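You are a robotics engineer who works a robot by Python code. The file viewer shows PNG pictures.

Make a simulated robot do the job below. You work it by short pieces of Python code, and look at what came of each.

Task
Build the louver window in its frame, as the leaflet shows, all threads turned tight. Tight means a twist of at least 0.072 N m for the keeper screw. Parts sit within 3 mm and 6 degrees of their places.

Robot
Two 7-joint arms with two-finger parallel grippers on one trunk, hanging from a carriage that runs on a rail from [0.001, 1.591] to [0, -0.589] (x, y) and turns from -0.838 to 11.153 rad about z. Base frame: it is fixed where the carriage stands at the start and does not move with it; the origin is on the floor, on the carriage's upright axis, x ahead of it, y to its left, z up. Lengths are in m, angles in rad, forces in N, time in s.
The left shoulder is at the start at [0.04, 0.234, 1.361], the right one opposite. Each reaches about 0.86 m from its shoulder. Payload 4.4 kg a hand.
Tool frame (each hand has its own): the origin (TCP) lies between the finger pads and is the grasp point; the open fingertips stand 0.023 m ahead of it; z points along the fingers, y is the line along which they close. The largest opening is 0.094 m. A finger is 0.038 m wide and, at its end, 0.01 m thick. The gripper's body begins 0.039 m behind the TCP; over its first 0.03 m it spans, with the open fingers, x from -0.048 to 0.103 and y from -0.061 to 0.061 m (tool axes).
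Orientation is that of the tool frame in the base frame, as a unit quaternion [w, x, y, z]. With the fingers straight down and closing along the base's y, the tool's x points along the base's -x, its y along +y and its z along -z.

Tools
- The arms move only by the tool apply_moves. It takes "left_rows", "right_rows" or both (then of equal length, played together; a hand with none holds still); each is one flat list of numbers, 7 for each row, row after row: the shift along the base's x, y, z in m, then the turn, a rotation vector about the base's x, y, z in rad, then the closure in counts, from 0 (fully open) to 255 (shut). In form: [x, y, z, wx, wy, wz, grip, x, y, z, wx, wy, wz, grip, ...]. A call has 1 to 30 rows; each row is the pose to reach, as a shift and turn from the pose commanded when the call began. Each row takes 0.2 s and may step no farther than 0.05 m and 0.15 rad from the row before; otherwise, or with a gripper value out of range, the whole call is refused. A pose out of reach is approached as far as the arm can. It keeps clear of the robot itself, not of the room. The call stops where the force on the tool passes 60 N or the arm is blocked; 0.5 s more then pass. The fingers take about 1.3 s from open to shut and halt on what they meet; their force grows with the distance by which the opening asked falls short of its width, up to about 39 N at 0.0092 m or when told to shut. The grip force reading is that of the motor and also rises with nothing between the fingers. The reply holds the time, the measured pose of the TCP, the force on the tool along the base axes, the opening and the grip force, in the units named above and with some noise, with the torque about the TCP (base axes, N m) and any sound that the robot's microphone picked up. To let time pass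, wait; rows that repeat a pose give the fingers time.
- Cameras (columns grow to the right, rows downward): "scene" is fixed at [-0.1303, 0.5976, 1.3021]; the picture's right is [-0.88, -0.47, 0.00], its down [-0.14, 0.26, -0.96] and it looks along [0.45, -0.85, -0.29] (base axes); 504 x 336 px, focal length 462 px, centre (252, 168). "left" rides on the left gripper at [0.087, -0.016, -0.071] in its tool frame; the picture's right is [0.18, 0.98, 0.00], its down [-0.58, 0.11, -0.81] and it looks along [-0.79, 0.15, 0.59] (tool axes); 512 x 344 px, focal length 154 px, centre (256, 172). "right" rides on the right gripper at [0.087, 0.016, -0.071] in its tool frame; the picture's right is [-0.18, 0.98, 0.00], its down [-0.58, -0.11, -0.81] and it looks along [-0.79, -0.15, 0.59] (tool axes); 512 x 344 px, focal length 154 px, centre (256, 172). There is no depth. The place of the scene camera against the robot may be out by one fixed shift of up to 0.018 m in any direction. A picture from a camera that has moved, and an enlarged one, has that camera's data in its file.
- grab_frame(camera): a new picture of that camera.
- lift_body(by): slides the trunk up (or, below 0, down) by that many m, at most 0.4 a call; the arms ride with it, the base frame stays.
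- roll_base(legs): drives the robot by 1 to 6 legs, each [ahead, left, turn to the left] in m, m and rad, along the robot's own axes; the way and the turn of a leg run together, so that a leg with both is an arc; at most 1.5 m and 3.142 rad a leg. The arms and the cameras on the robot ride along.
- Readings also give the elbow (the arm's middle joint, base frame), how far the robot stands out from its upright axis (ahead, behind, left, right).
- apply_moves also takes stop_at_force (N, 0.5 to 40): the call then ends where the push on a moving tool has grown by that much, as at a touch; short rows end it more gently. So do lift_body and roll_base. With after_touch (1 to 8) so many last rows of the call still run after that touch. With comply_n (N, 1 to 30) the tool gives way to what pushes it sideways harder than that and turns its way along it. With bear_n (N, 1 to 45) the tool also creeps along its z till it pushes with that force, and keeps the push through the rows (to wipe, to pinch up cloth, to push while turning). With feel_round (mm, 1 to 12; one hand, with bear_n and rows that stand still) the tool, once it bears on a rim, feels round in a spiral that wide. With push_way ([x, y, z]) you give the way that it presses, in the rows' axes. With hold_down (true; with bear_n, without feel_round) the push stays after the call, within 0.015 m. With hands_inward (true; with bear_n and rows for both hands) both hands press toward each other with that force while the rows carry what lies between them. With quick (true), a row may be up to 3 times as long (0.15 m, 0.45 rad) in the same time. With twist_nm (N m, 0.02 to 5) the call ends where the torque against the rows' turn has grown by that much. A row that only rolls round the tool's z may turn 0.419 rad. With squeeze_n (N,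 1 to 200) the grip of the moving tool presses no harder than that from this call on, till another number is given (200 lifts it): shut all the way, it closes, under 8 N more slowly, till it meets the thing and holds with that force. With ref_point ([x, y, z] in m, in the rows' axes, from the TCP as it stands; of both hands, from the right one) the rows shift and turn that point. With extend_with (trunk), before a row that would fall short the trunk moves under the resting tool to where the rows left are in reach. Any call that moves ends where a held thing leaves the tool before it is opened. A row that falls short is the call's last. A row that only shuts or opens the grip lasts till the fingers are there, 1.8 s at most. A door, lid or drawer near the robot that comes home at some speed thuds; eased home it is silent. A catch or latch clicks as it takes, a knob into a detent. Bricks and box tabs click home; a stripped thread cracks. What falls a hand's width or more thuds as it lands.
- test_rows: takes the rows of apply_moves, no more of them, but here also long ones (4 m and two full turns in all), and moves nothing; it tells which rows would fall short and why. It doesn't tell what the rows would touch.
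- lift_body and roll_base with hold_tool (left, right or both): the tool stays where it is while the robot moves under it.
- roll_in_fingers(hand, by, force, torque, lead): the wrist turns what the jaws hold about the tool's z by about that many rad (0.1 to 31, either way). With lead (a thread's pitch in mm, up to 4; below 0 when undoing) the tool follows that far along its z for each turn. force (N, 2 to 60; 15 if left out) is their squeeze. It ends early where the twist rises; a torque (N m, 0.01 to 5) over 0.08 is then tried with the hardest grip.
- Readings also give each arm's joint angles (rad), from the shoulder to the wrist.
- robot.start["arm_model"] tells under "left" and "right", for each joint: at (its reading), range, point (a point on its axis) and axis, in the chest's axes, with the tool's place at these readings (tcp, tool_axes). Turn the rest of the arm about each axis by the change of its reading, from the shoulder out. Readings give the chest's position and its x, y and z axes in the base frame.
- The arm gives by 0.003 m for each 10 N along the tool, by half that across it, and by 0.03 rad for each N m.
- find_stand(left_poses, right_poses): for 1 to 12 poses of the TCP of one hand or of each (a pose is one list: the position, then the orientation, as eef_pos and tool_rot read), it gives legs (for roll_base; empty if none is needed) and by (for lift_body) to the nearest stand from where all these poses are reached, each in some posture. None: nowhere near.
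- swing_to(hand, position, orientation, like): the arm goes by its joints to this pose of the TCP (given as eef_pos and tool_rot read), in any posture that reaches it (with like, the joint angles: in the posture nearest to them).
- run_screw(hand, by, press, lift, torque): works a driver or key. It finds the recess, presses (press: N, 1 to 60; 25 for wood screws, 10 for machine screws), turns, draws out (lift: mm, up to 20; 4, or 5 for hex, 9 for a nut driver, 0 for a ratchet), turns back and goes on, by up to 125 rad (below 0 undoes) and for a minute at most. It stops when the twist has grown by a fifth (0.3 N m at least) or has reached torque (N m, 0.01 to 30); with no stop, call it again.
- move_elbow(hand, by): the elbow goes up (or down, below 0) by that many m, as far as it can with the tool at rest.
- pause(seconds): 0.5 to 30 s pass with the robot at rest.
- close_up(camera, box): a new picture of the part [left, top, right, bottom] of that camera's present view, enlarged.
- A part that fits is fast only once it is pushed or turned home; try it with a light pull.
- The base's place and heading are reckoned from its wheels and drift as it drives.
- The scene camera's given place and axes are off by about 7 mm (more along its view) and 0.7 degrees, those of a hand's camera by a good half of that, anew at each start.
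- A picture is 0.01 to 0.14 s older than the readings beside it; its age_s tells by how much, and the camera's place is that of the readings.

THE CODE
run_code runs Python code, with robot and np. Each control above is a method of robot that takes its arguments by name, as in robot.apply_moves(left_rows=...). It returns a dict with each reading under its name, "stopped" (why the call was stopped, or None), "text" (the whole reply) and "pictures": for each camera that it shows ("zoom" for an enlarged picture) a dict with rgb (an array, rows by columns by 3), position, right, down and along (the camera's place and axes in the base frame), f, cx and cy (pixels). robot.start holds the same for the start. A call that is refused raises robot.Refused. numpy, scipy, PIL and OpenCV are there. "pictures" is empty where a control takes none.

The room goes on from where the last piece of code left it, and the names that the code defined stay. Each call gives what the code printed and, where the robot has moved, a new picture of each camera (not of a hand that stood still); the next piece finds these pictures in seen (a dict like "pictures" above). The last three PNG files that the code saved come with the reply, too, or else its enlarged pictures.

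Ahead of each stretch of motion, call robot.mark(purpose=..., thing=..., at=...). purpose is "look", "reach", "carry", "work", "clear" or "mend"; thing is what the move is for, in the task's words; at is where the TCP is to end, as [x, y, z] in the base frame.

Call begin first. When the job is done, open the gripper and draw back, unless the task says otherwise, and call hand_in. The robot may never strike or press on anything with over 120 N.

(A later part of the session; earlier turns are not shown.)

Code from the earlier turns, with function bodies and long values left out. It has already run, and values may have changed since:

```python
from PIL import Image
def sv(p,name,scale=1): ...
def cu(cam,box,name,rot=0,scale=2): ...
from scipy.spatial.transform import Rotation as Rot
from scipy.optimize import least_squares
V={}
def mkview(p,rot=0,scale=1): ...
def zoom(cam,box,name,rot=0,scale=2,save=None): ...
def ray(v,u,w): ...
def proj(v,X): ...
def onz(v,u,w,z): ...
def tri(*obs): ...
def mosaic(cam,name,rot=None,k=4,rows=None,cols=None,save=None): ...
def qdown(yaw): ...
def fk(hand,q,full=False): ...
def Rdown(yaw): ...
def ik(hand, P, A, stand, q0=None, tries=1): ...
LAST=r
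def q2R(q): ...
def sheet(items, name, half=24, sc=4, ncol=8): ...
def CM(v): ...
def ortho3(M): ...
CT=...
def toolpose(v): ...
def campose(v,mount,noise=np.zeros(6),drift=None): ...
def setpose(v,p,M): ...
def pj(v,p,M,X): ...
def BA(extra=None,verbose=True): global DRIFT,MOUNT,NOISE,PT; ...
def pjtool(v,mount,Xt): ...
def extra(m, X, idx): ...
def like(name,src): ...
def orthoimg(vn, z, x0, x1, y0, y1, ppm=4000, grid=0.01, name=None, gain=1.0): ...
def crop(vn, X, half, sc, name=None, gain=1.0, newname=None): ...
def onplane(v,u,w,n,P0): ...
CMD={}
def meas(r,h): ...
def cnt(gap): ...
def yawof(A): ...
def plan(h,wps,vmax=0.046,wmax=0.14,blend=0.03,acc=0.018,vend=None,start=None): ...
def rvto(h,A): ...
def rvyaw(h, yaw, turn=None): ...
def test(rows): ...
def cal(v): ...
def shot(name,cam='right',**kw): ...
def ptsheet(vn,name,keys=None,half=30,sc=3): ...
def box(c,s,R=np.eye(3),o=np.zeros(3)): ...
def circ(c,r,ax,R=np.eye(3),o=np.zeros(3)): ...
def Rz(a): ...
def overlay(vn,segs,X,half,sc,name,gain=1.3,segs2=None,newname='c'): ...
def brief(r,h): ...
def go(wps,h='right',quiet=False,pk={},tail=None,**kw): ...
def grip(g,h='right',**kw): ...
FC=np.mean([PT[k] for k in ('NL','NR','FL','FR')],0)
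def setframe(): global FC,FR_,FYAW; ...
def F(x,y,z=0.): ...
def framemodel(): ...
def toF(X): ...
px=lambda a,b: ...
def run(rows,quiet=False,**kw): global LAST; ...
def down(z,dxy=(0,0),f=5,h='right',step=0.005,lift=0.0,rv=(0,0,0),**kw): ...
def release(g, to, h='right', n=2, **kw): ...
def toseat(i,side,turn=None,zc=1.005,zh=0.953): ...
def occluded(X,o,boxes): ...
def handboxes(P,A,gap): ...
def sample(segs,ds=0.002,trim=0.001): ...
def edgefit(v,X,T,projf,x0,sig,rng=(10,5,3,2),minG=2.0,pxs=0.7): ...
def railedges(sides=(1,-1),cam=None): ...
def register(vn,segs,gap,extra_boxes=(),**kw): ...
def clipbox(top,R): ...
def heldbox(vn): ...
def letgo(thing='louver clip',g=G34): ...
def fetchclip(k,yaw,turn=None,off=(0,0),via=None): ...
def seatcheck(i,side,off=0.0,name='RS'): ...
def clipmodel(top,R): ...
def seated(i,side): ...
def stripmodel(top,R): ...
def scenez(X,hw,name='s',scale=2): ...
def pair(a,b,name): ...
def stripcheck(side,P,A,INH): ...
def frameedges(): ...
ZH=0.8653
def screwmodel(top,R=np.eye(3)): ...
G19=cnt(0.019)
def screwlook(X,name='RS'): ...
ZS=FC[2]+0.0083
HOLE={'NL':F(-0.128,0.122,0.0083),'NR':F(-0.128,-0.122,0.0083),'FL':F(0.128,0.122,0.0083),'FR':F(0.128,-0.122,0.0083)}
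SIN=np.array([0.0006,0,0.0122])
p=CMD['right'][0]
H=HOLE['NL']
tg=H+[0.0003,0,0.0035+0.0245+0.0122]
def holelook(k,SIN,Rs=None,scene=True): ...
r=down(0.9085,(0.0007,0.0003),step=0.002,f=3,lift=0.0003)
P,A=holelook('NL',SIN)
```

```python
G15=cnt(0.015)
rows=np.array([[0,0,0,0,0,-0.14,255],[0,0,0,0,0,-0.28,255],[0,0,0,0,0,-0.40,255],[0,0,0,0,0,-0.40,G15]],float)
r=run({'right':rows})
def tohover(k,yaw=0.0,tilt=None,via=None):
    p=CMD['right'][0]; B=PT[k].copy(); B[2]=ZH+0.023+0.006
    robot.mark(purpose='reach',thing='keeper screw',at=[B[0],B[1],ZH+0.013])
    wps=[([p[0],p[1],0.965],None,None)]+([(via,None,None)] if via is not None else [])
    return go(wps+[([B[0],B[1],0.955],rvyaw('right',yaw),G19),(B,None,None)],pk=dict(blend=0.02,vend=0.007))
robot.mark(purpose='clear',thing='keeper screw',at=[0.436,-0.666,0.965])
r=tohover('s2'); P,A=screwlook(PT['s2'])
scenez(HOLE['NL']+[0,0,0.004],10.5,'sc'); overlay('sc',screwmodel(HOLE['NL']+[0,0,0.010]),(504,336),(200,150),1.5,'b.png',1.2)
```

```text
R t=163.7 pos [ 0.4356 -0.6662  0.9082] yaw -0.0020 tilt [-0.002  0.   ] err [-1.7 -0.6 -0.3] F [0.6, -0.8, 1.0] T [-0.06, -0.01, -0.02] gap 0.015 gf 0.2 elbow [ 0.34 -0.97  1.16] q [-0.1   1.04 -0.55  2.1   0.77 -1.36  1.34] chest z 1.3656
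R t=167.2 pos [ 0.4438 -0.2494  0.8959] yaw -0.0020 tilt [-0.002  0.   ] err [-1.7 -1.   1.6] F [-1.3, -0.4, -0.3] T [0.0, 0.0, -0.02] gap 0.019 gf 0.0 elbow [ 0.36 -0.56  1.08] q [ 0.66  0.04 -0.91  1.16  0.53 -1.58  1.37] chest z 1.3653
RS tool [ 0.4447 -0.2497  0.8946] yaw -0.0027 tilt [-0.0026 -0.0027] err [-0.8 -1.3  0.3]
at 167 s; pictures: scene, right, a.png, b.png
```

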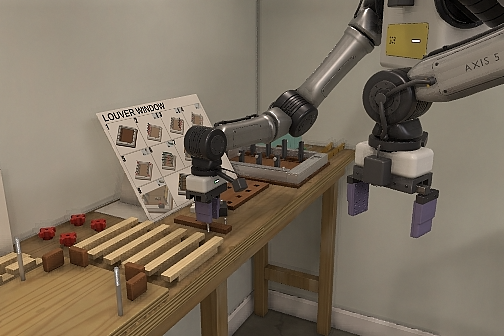

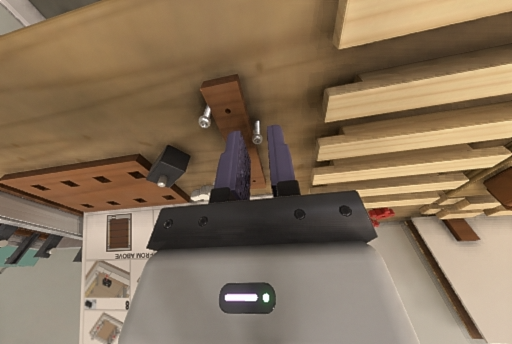

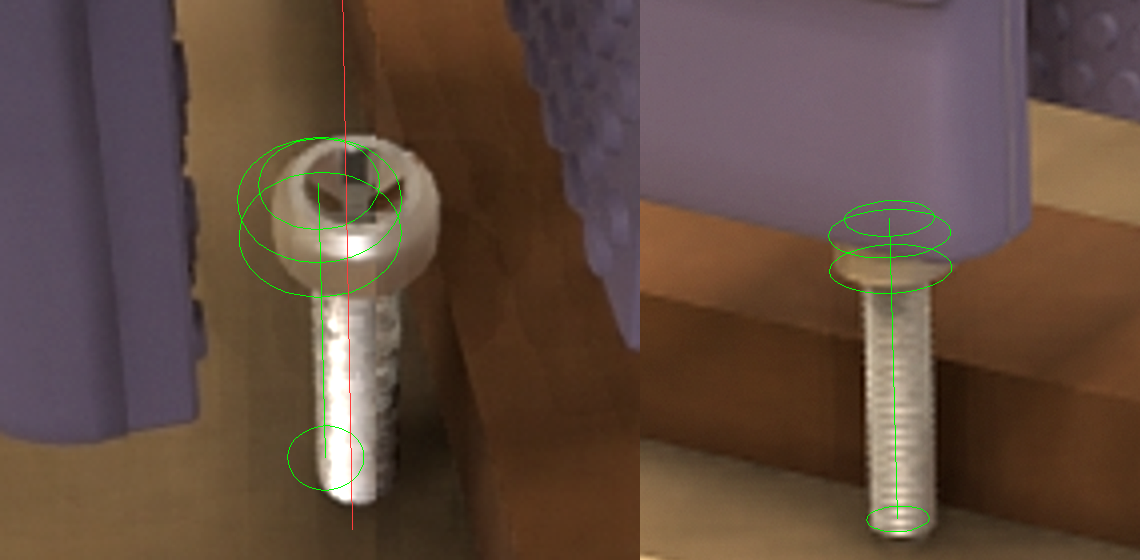

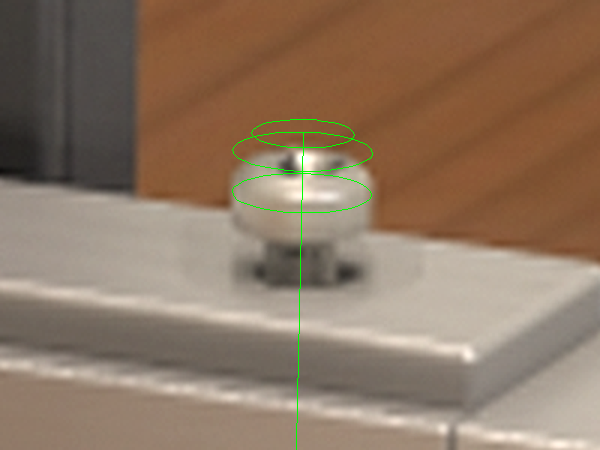

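```python
def pickscrew(dxy,ztcp=ZH+0.0125):
    p=CMD['right'][0]; zm=(LAST['right_eef_pos'][2]+toolpose(V['RS'])[0][2])/2
    r=go([(p+[dxy[0],dxy[1],ztcp-zm],None,None)],pk=dict(acc=0.004),tail=255)
    return r
def tohole(k,yaw=0.0,via=None,hover=0.004):
    p=CMD['right'][0]; H=HOLE[k]; tg=H+[0.0008,0,hover+0.025+0.0125]
    robot.mark(purpose='carry',thing='keeper screw',at=list(H+[0,0,0.026]))
    wps=[([p[0],p[1],0.972],None,None)]+([(via,None,None)] if via is not None else [])
    return go(wps+[([tg[0],tg[1],0.972],rvyaw('right',yaw),None),(tg,None,None)],pk=dict(blend=0.022,vend=0.005))
def holelook(k,SIN,Rs=None,scene=True):
    v=cal(zoom('right',[228,112,284,168],'RS',180,1)); v['tiled']=False; P,A=toolpose(v); H=HOLE[k]
    Rs=(A@Rdown(0).T if Rs is None else A@Rs); top=P+A@SIN; sm=screwmodel(top,Rs); hm=circ(H,0.0035,2)
    print('tool',P,'tip-hole (raw) mm',((top+Rs@[0,0,-0.0245]-H)*1000).round(2))
    a=overlay('RS',hm,H+[0,0,0.010],(80,110),3,None,1.4,segs2=sm,newname='ca')
    if scene:
        scenez(H+[0,0,0.008],10.5,'sc'); b=overlay('sc',hm,(504,336),(200,250),1,None,1.2,segs2=sm,newname='cb'); pair(a,b,'a.png')
    else: a.save('a.png')
    return P,A
r=pickscrew((0.0008,-0.0003))
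if 0.007<r['right_finger_gap']<0.0095:
    r=tohole('NR',0.0,via=[0.42,-0.66,0.975]); P,A=holelook('NR',np.array([0,0,0.0125]))
```

```text
R t=169.4 pos [ 0.4466 -0.248   0.8779] yaw -0.0040 tilt [-0.002  0.   ] err [0.3 0.7 1. ] F [-0.5, 0.0, -1.1] T [-0.01, 0.0, 0.0] gap 0.0079 gf 28.2 elbow [ 0.36 -0.56  1.08] q [ 0.66  0.03 -0.91  1.1   0.52 -1.53  1.35] chest z 1.3653
R t=174.3 pos [ 0.4342 -0.9111  0.9279] yaw -0.0040 tilt [-0.002  0.002] err [-2.1 -1.2  1.5] F [0.0, -0.1, 0.4] T [-0.01, -0.04, 0.03] gap 0.0078 gf 27.9 elbow [ 0.4 -1.   1.4] q [-0.45  1.78 -0.86  1.98  0.86 -0.33  1.46] chest z 1.3655
tool [ 0.4363 -0.9107  0.9263] tip-hole (raw) mm [ 0.56 -0.87  4.33]
at 174 s; pictures: scene, right, a.png
```

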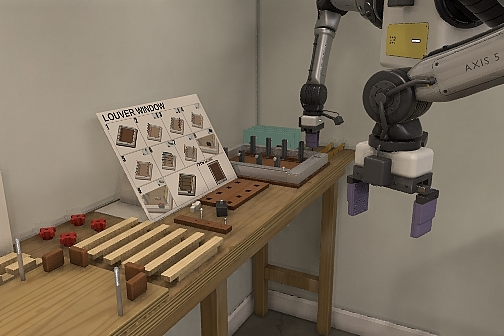

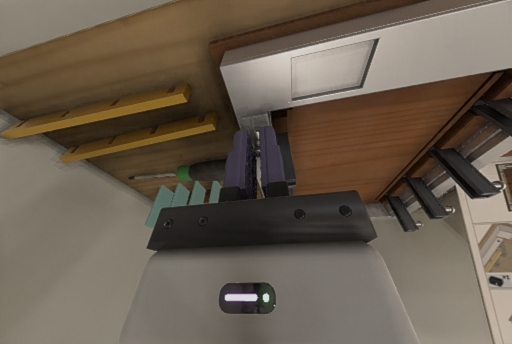

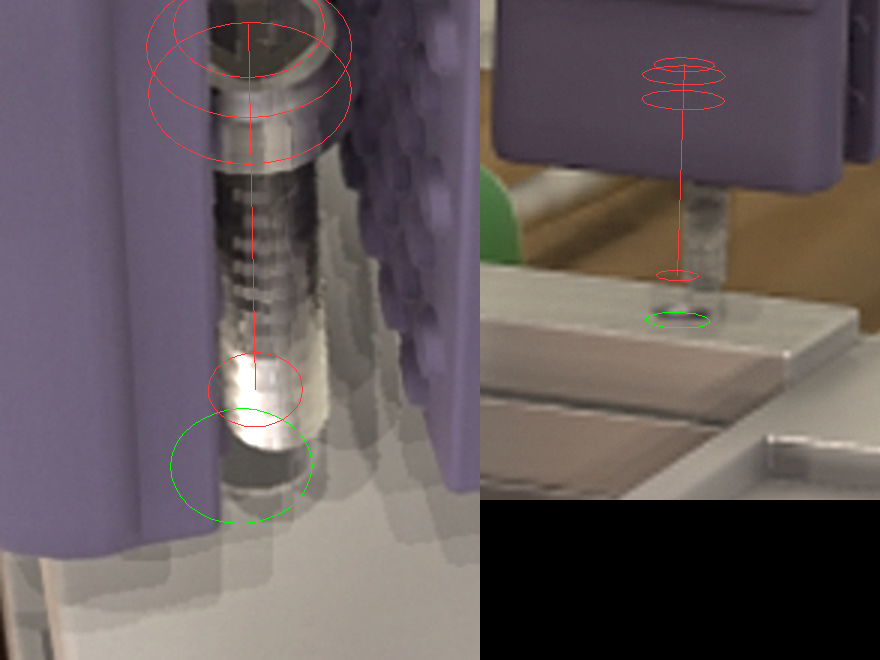

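```python
def tiperr(k,hole_h,tip_h,hole_s=None,tip_s=None,ztip=None):
    # offset hole - tip, from picks in 'ca' (hand) and 'cb' (scene; u counted within its own half)
    Hh=onz('ca',*hole_h,ZS); zt=ztip
    Th=onz('ca',*tip_h,zt); print('hand only',((Hh-Th)[:2]*1000).round(2))
    if hole_s is None: return (Hh-Th)[:2]
    Hs=onz('cb',*hole_s,ZS)
    def f(x):
        d=np.r_[x[0],x[1],x[2]]
        return np.r_[(proj('ca',Hh+d)-tip_h)/3.0,(proj('cb',Hs+d)-tip_s)/np.array([1.5,4.0]),(x[2]-(zt-ZS))/0.0008]
    s=least_squares(f,[0,0,zt-ZS],x_scale=1e-3); print('both: hole-tip',(-s.x*1000).round(2),s.fun.round(1)); return -s.x[:2]
d=tiperr('NR',(250,443),(275,412),(200,317),(224,281),ZS+0.0043)
```

```text
hand only [1.82 0.94]
both: hole-tip [ 2.21  0.89 -4.65] [ 0.2  0.6 -0.6 -1.   0.4]
at 174 s; pictures: none, as the robot has not moved
```

```python
CMD['right']=(CMD['right'][0]+[0,0,0.0006],CMD['right'][1])
r=down(0.9100,(0.0019,0.0007),step=0.002,f=3)
P,A=holelook('NR',np.array([0,0,0.0125]))
```

```text
R t=176.6 pos [ 0.4373 -0.9104  0.9095] yaw -0.0040 tilt [-0.002  0.002] err [-0.9 -1.2 -0.5] F [-0.2, -0.5, 0.3] T [-0.06, 0.0, -0.01] gap 0.0078 gf 28.2 elbow [ 0.4  -1.    1.38] q [-0.48  1.72 -0.82  1.94  0.9  -0.36  1.4 ] chest z 1.3655
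tool [ 0.438  -0.9089  0.9095] tip-hole (raw) mm [  2.34   0.88 -12.46]
at 177 s; pictures: scene, right, a.png
```

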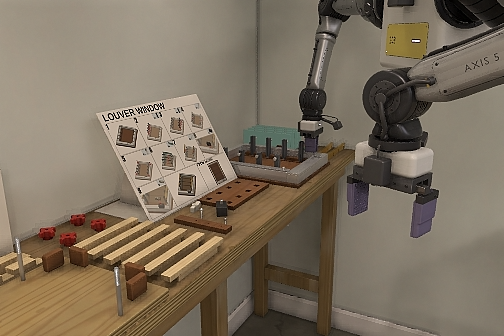

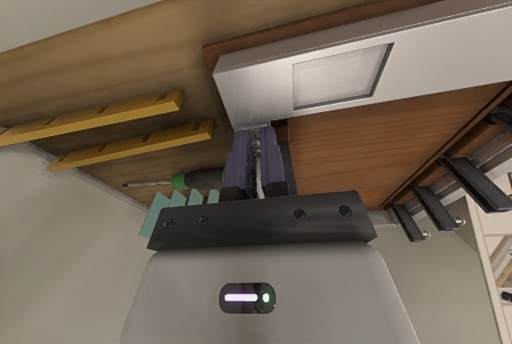

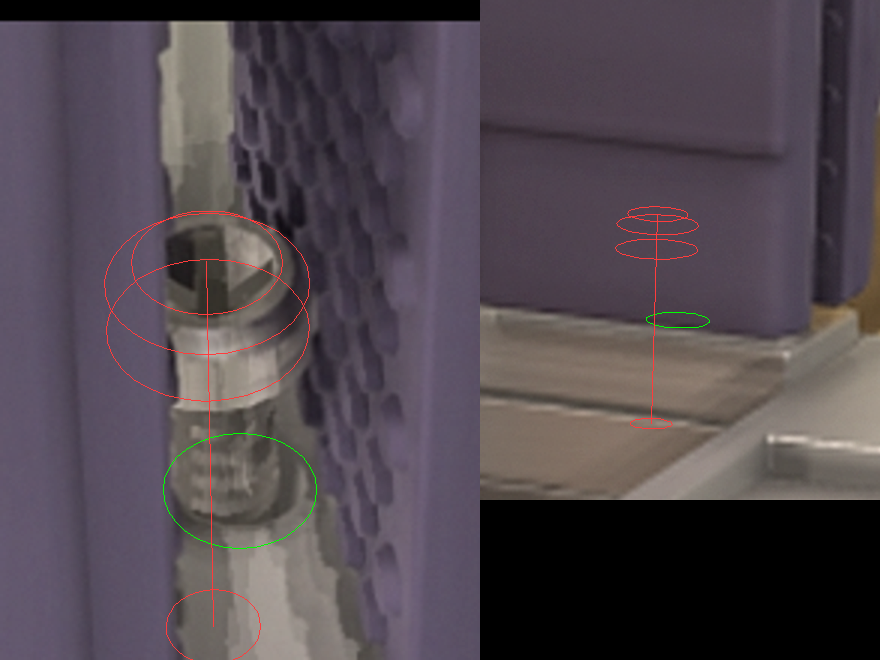

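```python
shot('R14')
letgo('keeper screw',G15)
r=tohover('s3',via=[0.42,-0.66,0.97]); P,A=screwlook(PT['s3'])
scenez(HOLE['NR']+[0,0,0.004],10.5,'sc'); overlay('sc',screwmodel(HOLE['NR']+[0,0,0.008]),(504,336),(200,150),1.5,'b.png',1.2)
```

```text
R14 tool [ 0.438  -0.9089  0.9095] yaw -0.0027 tilt [-0.003   0.0044] err [-0.2  0.3 -0.5]
R t=182.0 pos [ 0.4196 -0.2871  0.8951] yaw -0.0020 tilt [-0.    -0.002] err [-0.3 -0.8  0.8] F [-0.3, -1.0, 0.0] T [-0.01, 0.01, -0.02] gap 0.0191 gf 0.0 elbow [ 0.36 -0.61  1.06] q [ 0.58  0.14 -0.94  1.38  0.54 -1.64  1.45] chest z 1.3652
RS tool [ 0.4177 -0.2872  0.8948] yaw -0.0030 tilt [ 0.0013 -0.0014] err [-2.3 -0.9  0.5]
at 182 s; pictures: scene, right, a.png, b.png
```

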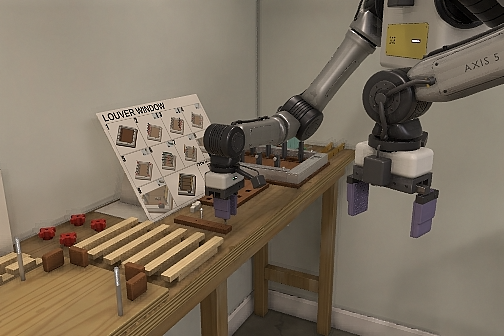

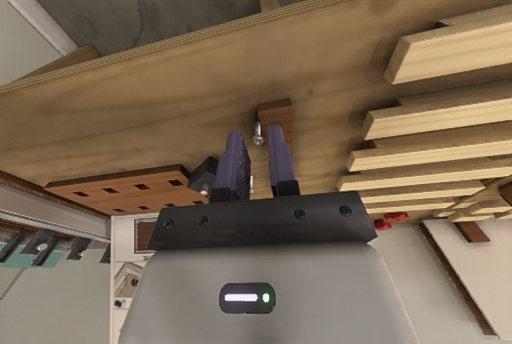

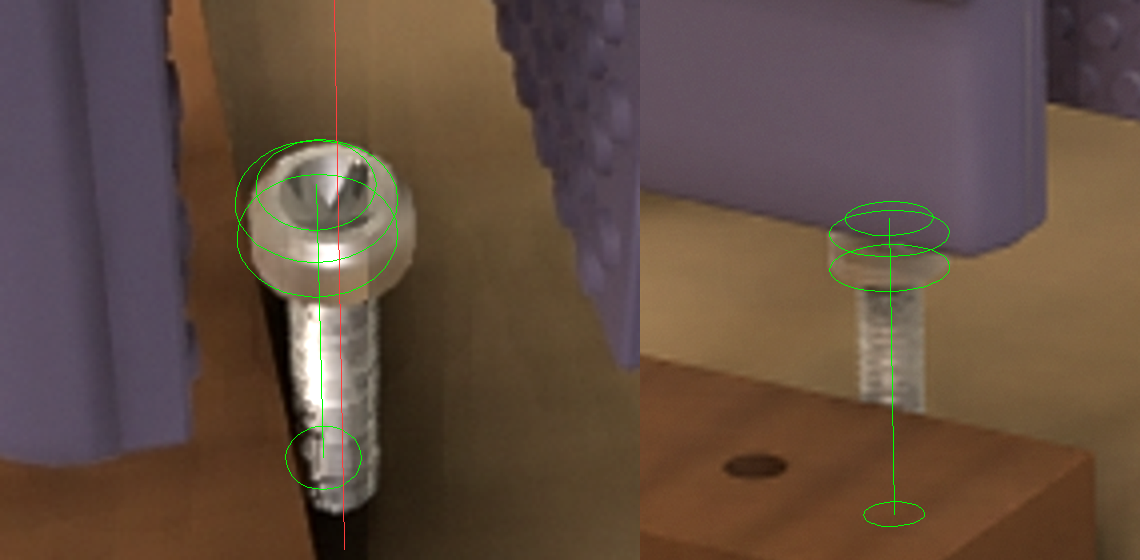

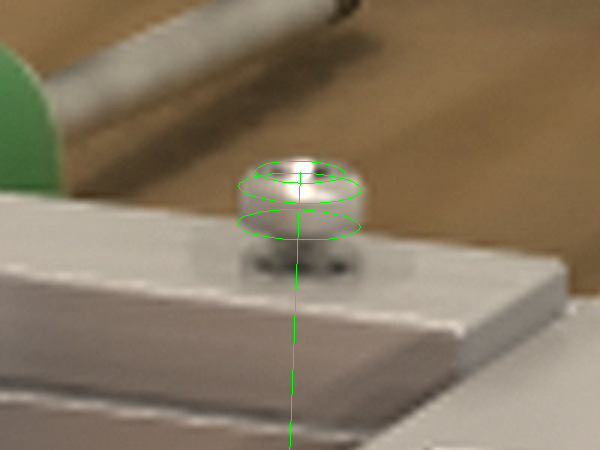

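```python
r=pickscrew((0.0008,-0.0003))
if 0.007<r['right_finger_gap']<0.0095:
    r=tohole('FR',0.0,via=[0.53,-0.72,0.98]); P,A=holelook('FR',np.array([0,0,0.0125]))
```

```text
R t=184.5 pos [ 0.4191 -0.2869  0.877 ] yaw -0.0000 tilt [ 0.002 -0.002] err [-1.6 -0.3 -0.1] F [-0.3, 0.2, 0.7] T [-0.01, 0.01, -0.03] gap 0.0083 gf 14.6 elbow [ 0.36 -0.61  1.05] q [ 0.57  0.14 -0.94  1.34  0.53 -1.59  1.43] chest z 1.3652
R t=189.5 pos [ 0.689  -0.9121  0.9259] yaw -0.0000 tilt [ 0.002 -0.002] err [-3.3 -1.4 -0.5] F [-0.4, -0.4, -0.4] T [0.01, 0.0, -0.01] gap 0.0083 gf 15.4 elbow [ 0.39 -0.96  1.21] q [ 0.13  1.16 -0.36  1.1   1.29 -1.2   0.27] chest z 1.3653
tool [ 0.692  -0.9126  0.9253] tip-hole (raw) mm [ 0.48 -1.77  3.33]
at 190 s; pictures: scene, right, a.png
```

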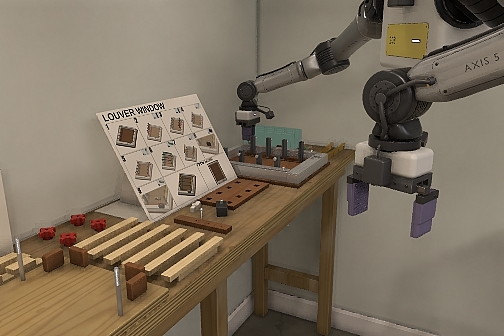

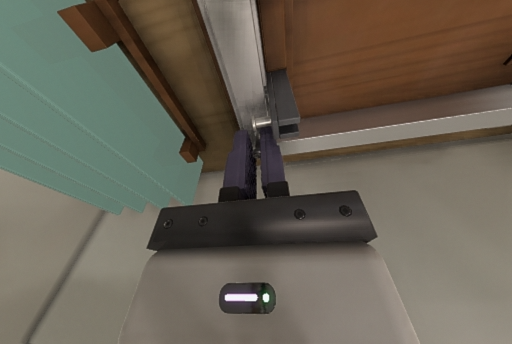

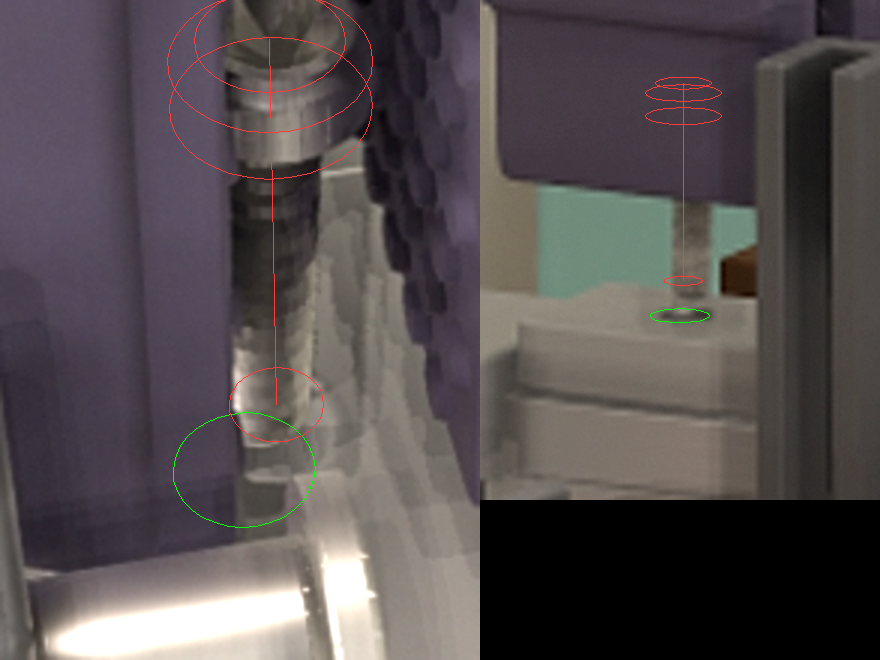

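```python
im=V['ca']['im'].crop((170,330,400,540)).resize((690,630),Image.BICUBIC); im=Image.fromarray(np.clip((np.asarray(im).astype(float)-50)*1.6,0,255).astype(np.uint8)); im.save('a.png')
d=tiperr('FR',(253,430),(263,408),(203,315),(211,292),ZS+0.003)
```

```text
hand only [1.22 0.34]
both: hole-tip [ 0.94  0.37 -2.7 ] [-0.1 -0.2  0.2  0.3 -0.4]
at 190 s; pictures: a.png
```

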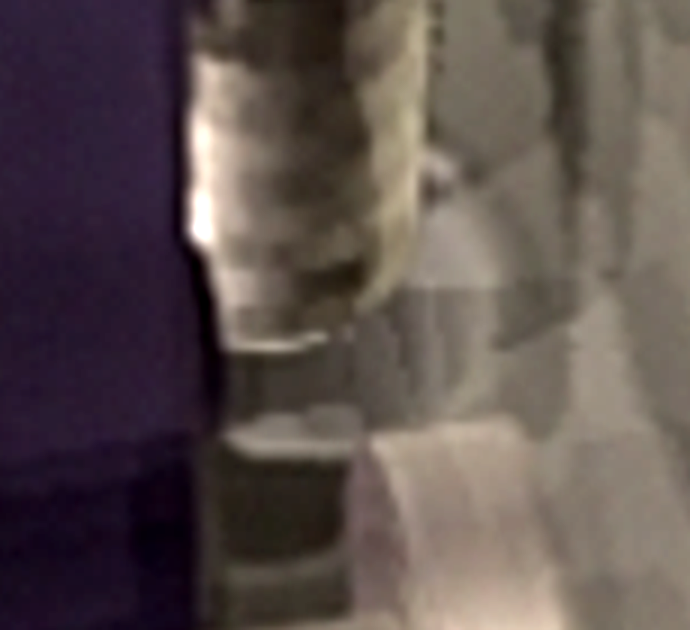

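```python
r=down(0.9105,(0.0010,-0.0001),step=0.002,f=3)
P,A=holelook('FR',np.array([0,0,0.0125]),scene=False)
```

```text
R t=190.9 pos [ 0.6916 -0.9115  0.9232] yaw -0.0000 tilt [ 0.002 -0.002] err [-1.7 -0.7  0. ] F [-0.6, -0.5, 1.3] T [-0.02, 0.01, 0.01] gap 0.0083 gf 15.3 elbow [ 0.39 -0.96  1.21] q [ 0.15  1.15 -0.37  1.08  1.29 -1.21  0.26] chest z 1.3653
   > stopped in row 5 (right hand): the force on the tool changed by as much as was asked; the commanded pose now lies on the row's line, as far along as the tool got
tool [ 0.6931 -0.9113  0.9234] tip-hole (raw) mm [ 1.57 -0.52  1.44]
at 191 s; pictures: scene, a.png
```

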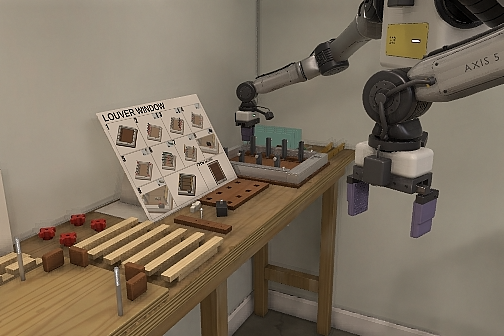

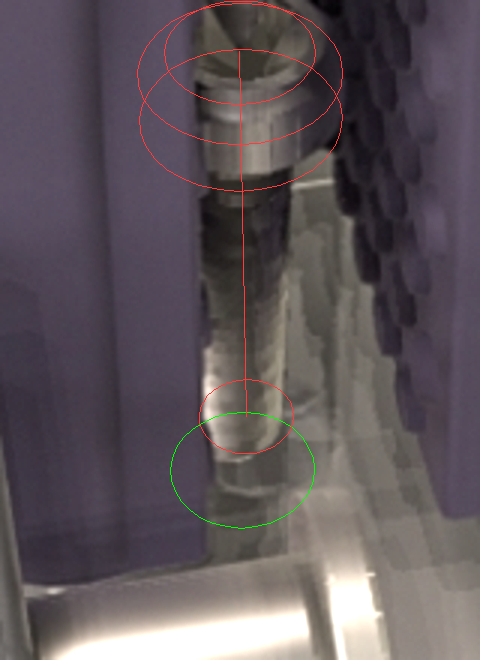

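```python
r=down(0.9105,(-0.0003,-0.0008),step=0.002,f=3,lift=0.0008)
P,A=holelook('FR',np.array([0,0,0.0125]))
```

```text
R t=192.9 pos [ 0.6929 -0.9127  0.9113] yaw -0.0040 tilt [ 0.004 -0.   ] err [-0.1 -1.1  0.8] F [0.0, -0.4, -0.6] T [-0.01, 0.01, 0.01] gap 0.0083 gf 15.3 elbow [ 0.39 -0.96  1.2 ] q [ 0.16  1.13 -0.38  1.04  1.27 -1.19  0.23] chest z 1.3653
tool [ 0.6927 -0.9121  0.9109] tip-hole (raw) mm [  1.23  -1.35 -11.04]
at 193 s; pictures: scene, right, a.png
```

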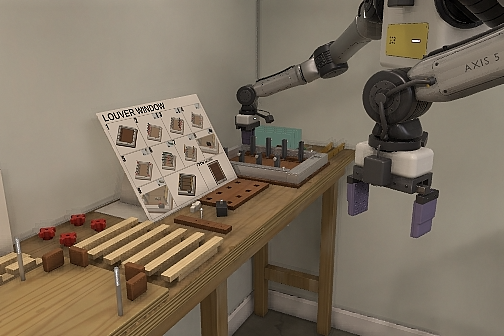

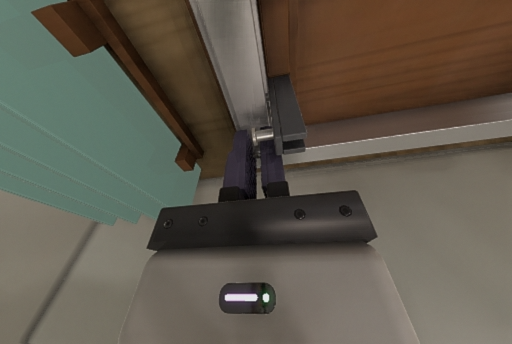

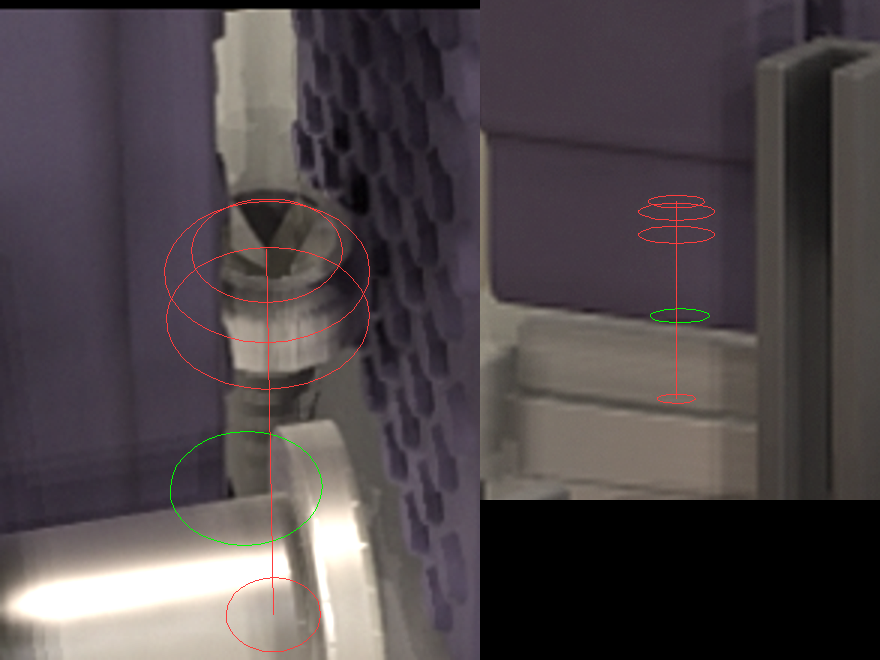

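```python
shot('R15')
print('box top',tri(('R1',662,502),('L1',1303,851)), tri(('R0',957,491),('L1',1175,905)),tri(('R0',1009,452),('L1',1303,851)))
orthoimg('L1x',0.866,0.44,0.59,-0.40,-0.29,6000,gain=1.5,name='a.png')
def Atilt(th,yaw=np.pi/2): return Rz(yaw-np.pi/2)@Rot.from_rotvec([th,0,0]).as_matrix()@Rdown(np.pi/2)
AT=Atilt(0.35); SINT=np.array([0,0,0.0145])
p=CMD['right'][0]; B=PT['s4']-AT@SINT
wps=[([p[0],p[1],0.965],None,None),([0.55,-0.72,0.975],rvto('right',AT)*0.5,None),([B[0],B[1],0.955],rvto('right',AT),G19),(B+[0,0,0.022],None,None)]
H=HOLE['FL']+[0,0,0.029]-AT@SINT
test({'right':plan('right',wps+[([B[0],B[1],0.975],None,None),([0.55,-0.62,0.98],None,None),([0.61,-0.71,0.98],None,None),([H[0],H[1],0.965],None,None),(H-[0,0,0.016],None,None)],blend=0.02)})
```

```text
R15 tool [ 0.6927 -0.9121  0.9109] yaw -0.0016 tilt [ 0.0027 -0.0027] err [-0.4 -0.6  0.4]
box top (array([ 0.5013, -0.3752,  0.8625]), array([0.0022, 0.0022])) (array([ 0.4452, -0.3425,  0.8959]), array([0.0054, 0.0054])) (array([ 0.5043, -0.377 ,  0.8606]), array([0.0015, 0.0015]))
every row is in reach
at 193 s; pictures: scene, a.png
```

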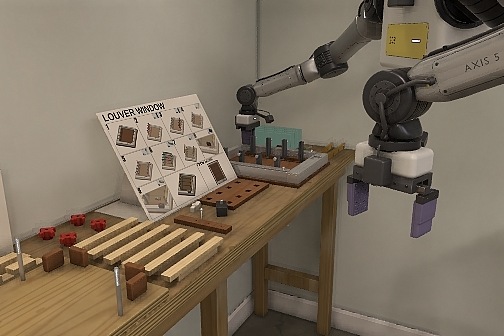

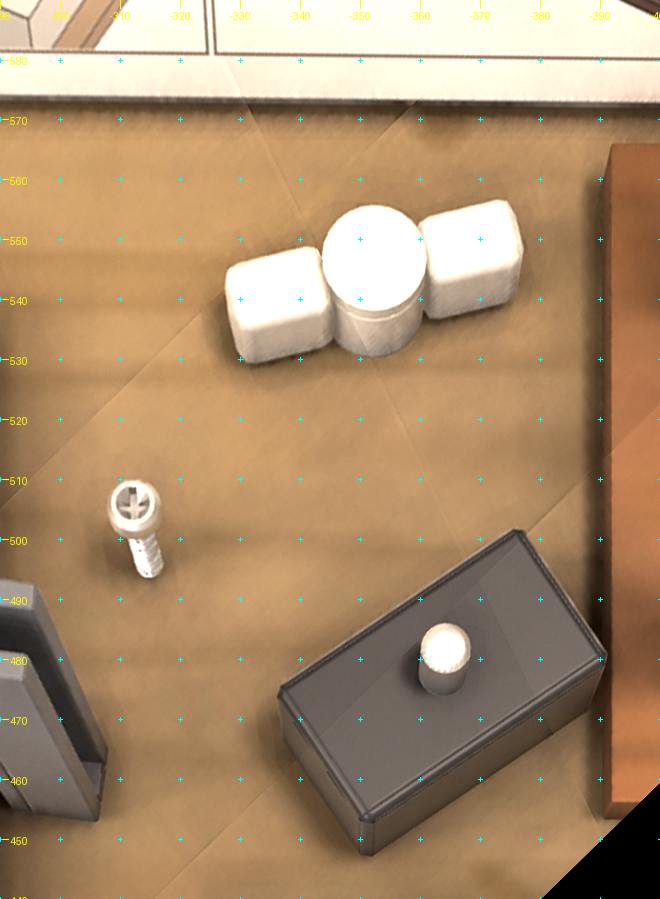

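```python
letgo('keeper screw',G15)
robot.mark(purpose='reach',thing='keeper screw',at=list(B))
wps[-1]=(B+[0,0,0.015],None,None)
r=go(wps,pk=dict(blend=0.02,vend=0.006))
shot('RS',rows=[1],cols=[1,2]); P,A=toolpose(V['RS']); X=PT['s4']
g=P+A@SINT; a=overlay('RS',screwmodel(X),X-[0,0,0.008],(80,80),4,None,1.3,segs2=[np.array([g,g-[0,0,0.045]])],newname='ca')
scenez(X-[0,0,0.005],10.5,'sc'); b=overlay('sc',screwmodel(X),(504,336),(200,280),1,None,1.2,newname='cb'); pair(a,b,'a.png'); print('grip point - head',(g-X)*1000)
scenez(HOLE['FR']+[0,0,0.004],10.5,'sc'); overlay('sc',screwmodel(HOLE['FR']+[0,0,0.008]),(504,336),(200,150),1.5,'b.png',1.2)
```

```text
R t=199.0 pos [ 0.5051 -0.3174  0.8934] yaw 1.5661 tilt [0.3482 0.0006] err [-0.9 -0.5 -0.5] F [0.3, -1.0, 0.3] T [0.02, -0.02, -0.02] gap 0.0196 gf 0.0 elbow [ 0.4  -0.68  1.08] q [ 0.58  0.36 -0.89  1.4   0.76 -1.22 -0.28] chest z 1.3653
RS tool [ 0.5051 -0.3173  0.8926] yaw 1.5664 tilt [0.348  0.0009] err [-0.9 -0.4 -1.3]
grip point - head [-0.9459 -0.4622 13.7249]
at 199 s; pictures: scene, right, a.png, b.png
```

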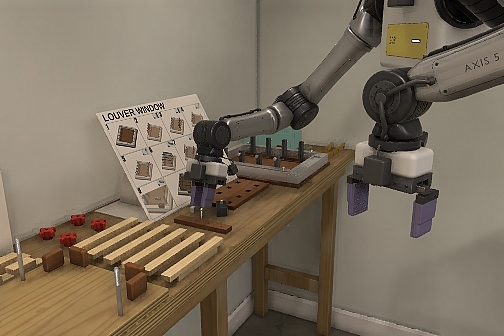

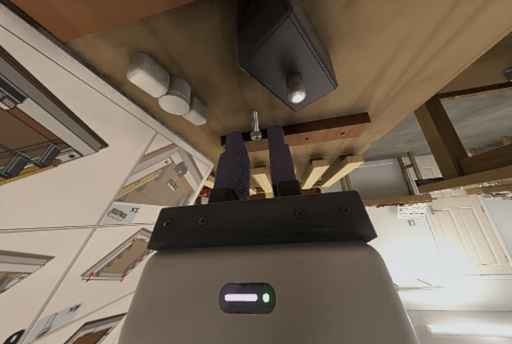

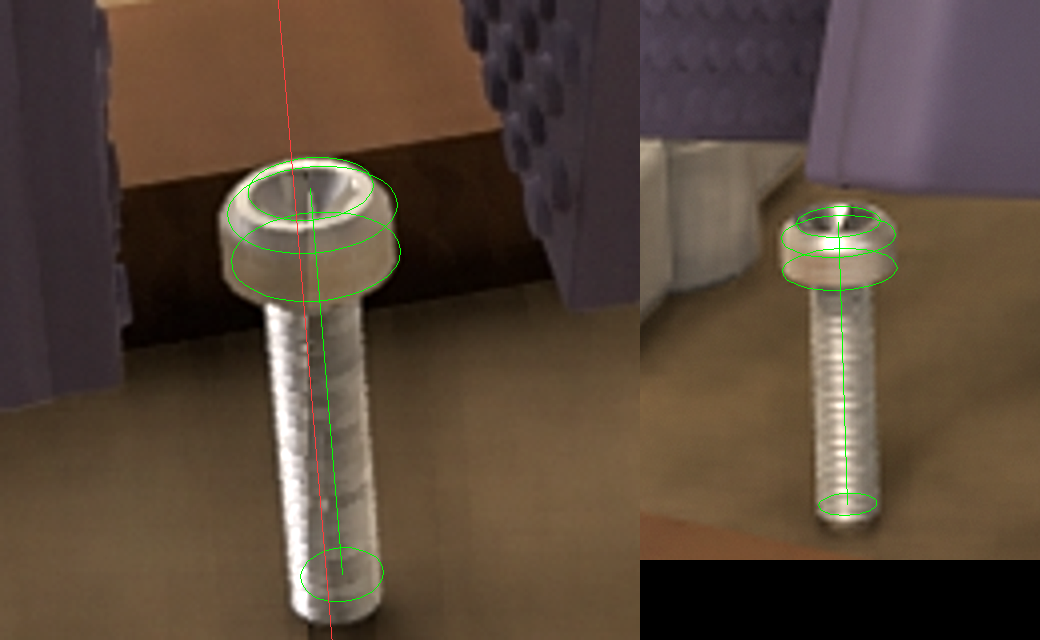

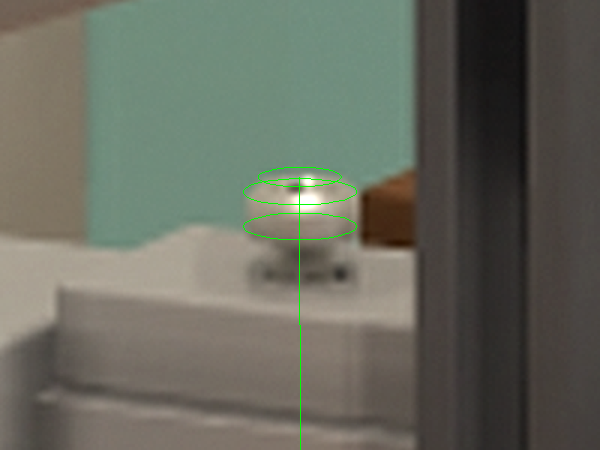

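```python
p=CMD['right'][0]
r=go([(p+[0.0003,0.0003,-0.0142],None,None)],pk=dict(acc=0.004),tail=255)
shot('RS',rows=[1],cols=[1,2]); P,A=toolpose(V['RS']); P=(P+np.array(r['right_eef_pos']))/2; SINT=A.T@(PT['s4']-P); SINT[1]=0; RsT=A.T; print('head in hand',SINT*1000)
overlay('RS',screwmodel(PT['s4']),PT['s4']-[0,0,0.008],(70,90),3,'b.png',1.5)
if 0.007<r['right_finger_gap']<0.0095:
    p=CMD['right'][0]; H=HOLE['FL']+[0.0008,0,0.0252+0.005]-AT@SINT
    robot.mark(purpose='carry',thing='keeper screw',at=list(H-[0,0,0.016]))
    r=go([([p[0],p[1],0.975],None,None),([0.55,-0.62,0.98],None,None),([0.61,-0.71,0.98],None,None),([H[0],H[1],0.975],None,None),(H,None,None)],pk=dict(blend=[0.025,0.04,0.03,0.012],vend=0.004))
    P,A=holelook('FL',SINT,RsT,scene=False)
```

```text
R t=200.8 pos [ 0.5052 -0.317   0.8809] yaw 1.5661 tilt [0.3482 0.0006] err [-1.1 -0.4  1.2] F [-0.3, 0.4, 0.6] T [-0.02, 0.0, 0.0] gap 0.0086 gf 12.8 elbow [ 0.4  -0.67  1.07] q [ 0.58  0.35 -0.9   1.37  0.76 -1.19 -0.3 ] chest z 1.3653
RS tool [ 0.5061 -0.3174  0.8796] yaw 1.5672 tilt [0.3476 0.003 ] err [-0.2 -0.8 -0.1]
head in hand [ 0.1252  0.     15.8545]
R t=205.1 pos [ 0.6934 -0.6726  0.9306] yaw 1.5661 tilt [0.3482 0.0006] err [ 0.3 -0.6  0.5] F [-0.6, 0.2, 0.5] T [-0.01, 0.0, -0.01] gap 0.0085 gf 12.9 elbow [ 0.42 -0.89  1.17] q [ 0.42  0.98 -0.58  1.27  1.38 -1.15 -1.02] chest z 1.3653
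tool [ 0.693  -0.6726  0.9313] tip-hole (raw) mm [ 0.7  -0.67  6.94]
at 205 s; pictures: scene, right, b.png, a.png
```

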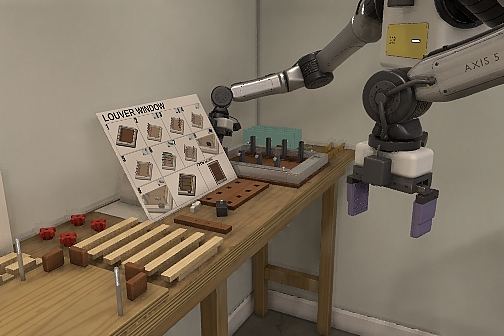

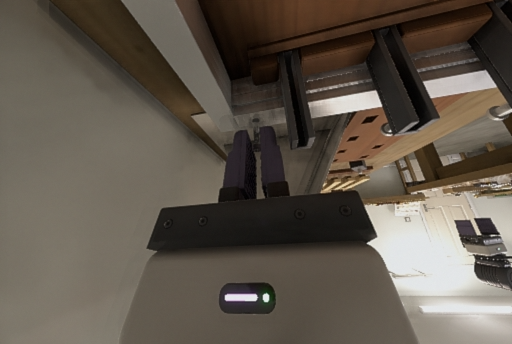

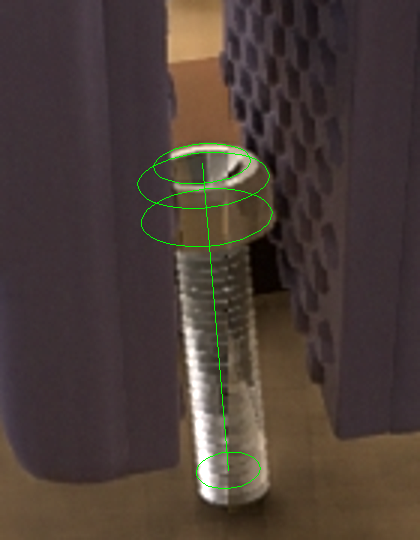

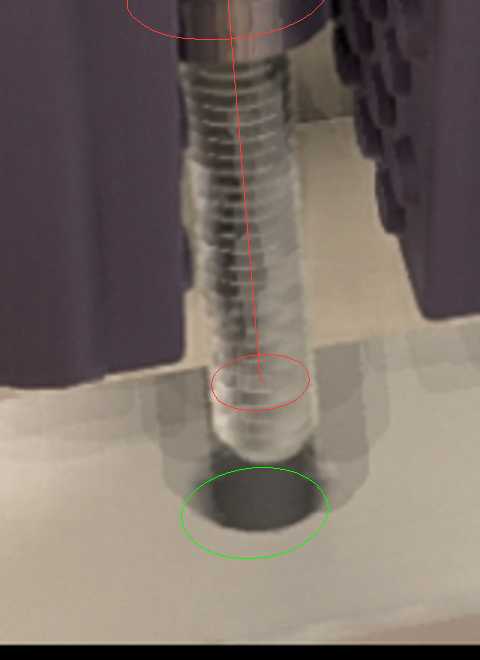

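```python
def nrm(vn,u,w): v=V[vn]; return np.array([(u-v['cx'])/v['f'],(w-v['cy'])/v['f']])*618
print('head underside',nrm('c',212,253),nrm('ca',235,62)); print('tip',nrm('c',236,506),nrm('ca',266,464))
# in-hand points from the pick picture: the screw stood upright on the bench
ct,cR=CT['right']; m=MOUNT['right']
def toolray(vn,u,w):
    v=V[vn]; M=Rot.from_rotvec(m[3:]).as_matrix()@cR@np.diag([-1,-1,1.]); d=M@np.array([(u-v['cx'])/v['f'],(w-v['cy'])/v['f'],1]); return ct+m[:3],d/np.linalg.norm(d)
shot('R16'); P,A=register('R16',railedges((1,))[:0]+[np.array([F(0.05,0.109),F(0.14,0.109)]),np.array([F(0.02,0.086,-0.0227),F(0.124,0.086,-0.0227)]),np.array([F(0.1453,-0.0,0.005),F(0.1453,0.10,0.005)]),np.array([F(0.02,0.111,0.0083),F(0.14,0.111,0.0083)])],0.0086)
overlay('R16',frameedges()+stripmodel(F(0,0.122,0.0083),FR_),(1000,600),(420,300),1.3,'a.png',1.6)
```

```text
head underside [ -5.3351 107.3681] [ -4.9937 113.5084]
tip [  2.6675 191.7287] [  1.7369 200.7892]
R16 tool [ 0.693  -0.6726  0.9313] yaw 1.5686 tilt [0.346  0.0018] err [-0.1 -0.6  1.3]
R16 registered [ 0.2  3.1 -3.7  0.1 -0.5 -3.2] n=144/170 med|e|=0.23px inl=0.81 tool [ 0.6932 -0.6695  0.9277]
at 205 s; pictures: a.png
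```

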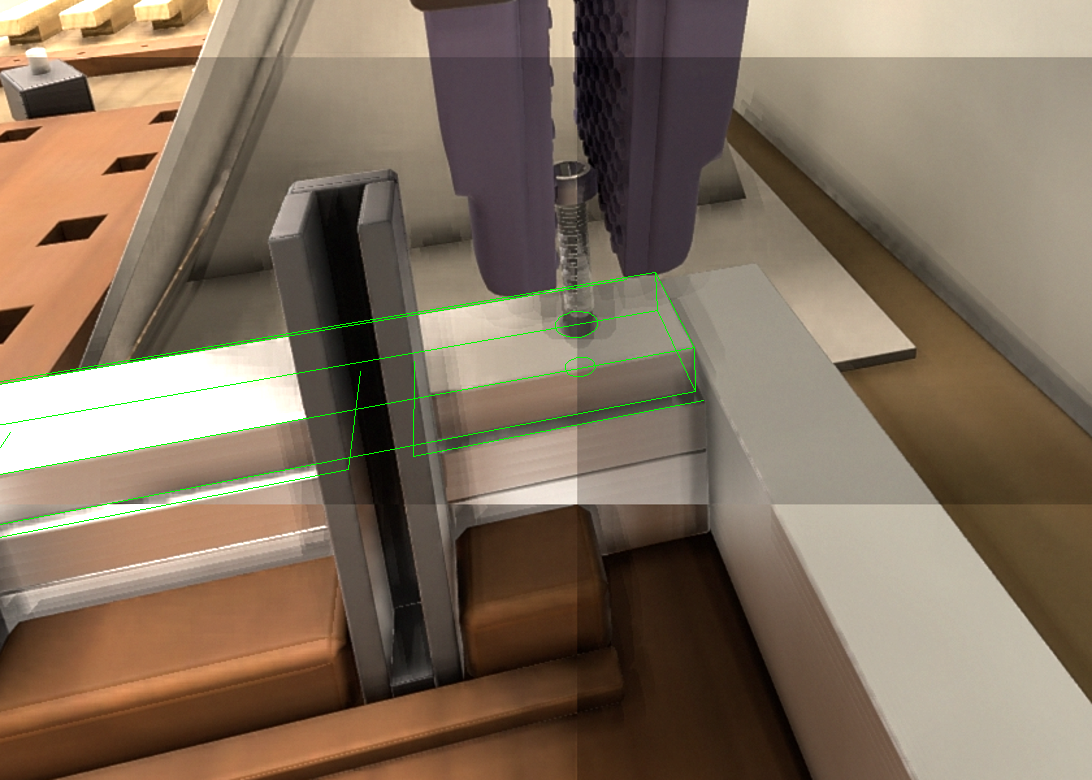

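```python
r=down(0.9160,(-0.0002,0.0017),step=0.0015,f=2.5)
P,A=holelook('FL',SINT+[0,0,0.0014],RsT,scene=False)
```

```text
R t=207.6 pos [ 0.6919 -0.671   0.9164] yaw 1.5656 tilt [0.3482 0.0034] err [-1.  -0.7  0.4] F [-0.9, 0.8, 0.4] T [-0.02, -0.04, 0.03] gap 0.0085 gf 12.7 elbow [ 0.42 -0.89  1.16] q [ 0.42  0.95 -0.59  1.23  1.36 -1.14 -1.05] chest z 1.3653
tool [ 0.6939 -0.6716  0.9166] tip-hole (raw) mm [ 1.49  0.87 -9.07]
at 208 s; pictures: scene, right, a.png
```

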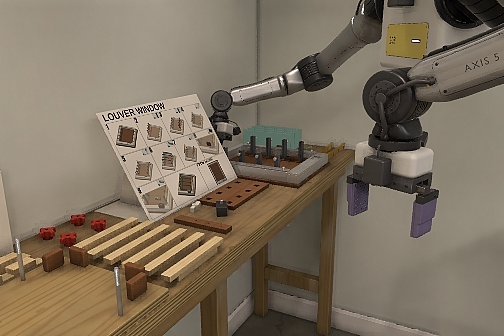

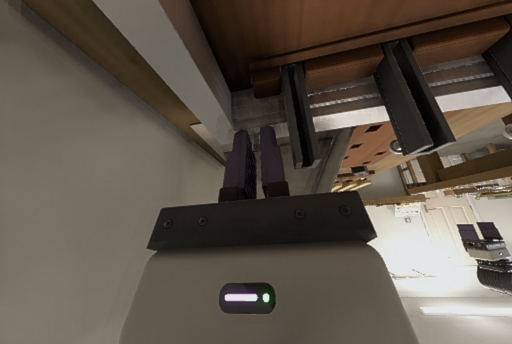

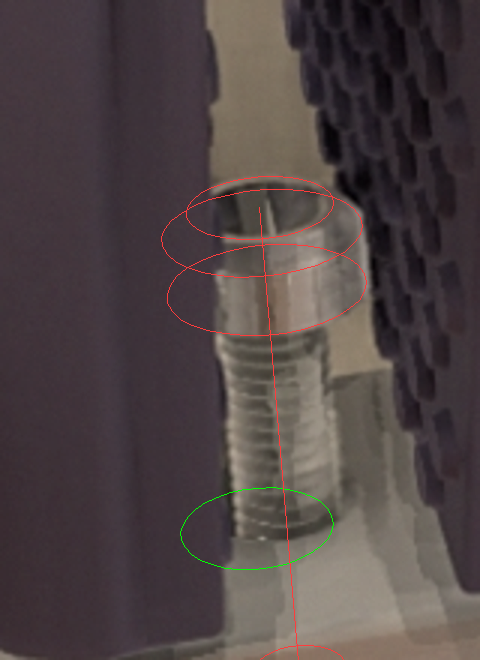

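```python
r=down(0.9130,step=0.0015,f=2.5)
letgo('keeper screw',cnt(0.014))
P,A=holelook('FL',SINT+[0,0,0.0014],RsT,scene=False)
a=orthoimg('R13',0.856,0.47,0.56,-1.18,-0.93,4400,gain=1.5); b=orthoimg('R14',0.856,0.47,0.56,-1.18,-0.93,4400,gain=1.5); c=orthoimg('R1x',0.856,0.47,0.56,-1.18,-0.93,4400,gain=1.5)
im=Image.new('RGB',(a.width,a.height*3)); [im.paste(x,(0,i*a.height)) for i,x in enumerate((a,b,c))]; im.save('b.png')
```

```text
R t=209.0 pos [ 0.6928 -0.6705  0.9127] yaw 1.5656 tilt [0.3482 0.0034] err [-0.1 -0.2 -0.3] F [-0.8, 0.2, 0.6] T [-0.03, -0.02, 0.0] gap 0.0085 gf 12.6 elbow [ 0.42 -0.88  1.16] q [ 0.42  0.94 -0.59  1.22  1.36 -1.13 -1.06] chest z 1.3653
   > stopped in row 3 (right hand): the force on the tool changed by as much as was asked; the commanded pose now lies on the row's line, as far along as the tool got
tool [ 0.6943 -0.6719  0.9121] tip-hole (raw) mm [  1.9    0.54 -13.65]
at 210 s; pictures: scene, right, a.png, b.png
```

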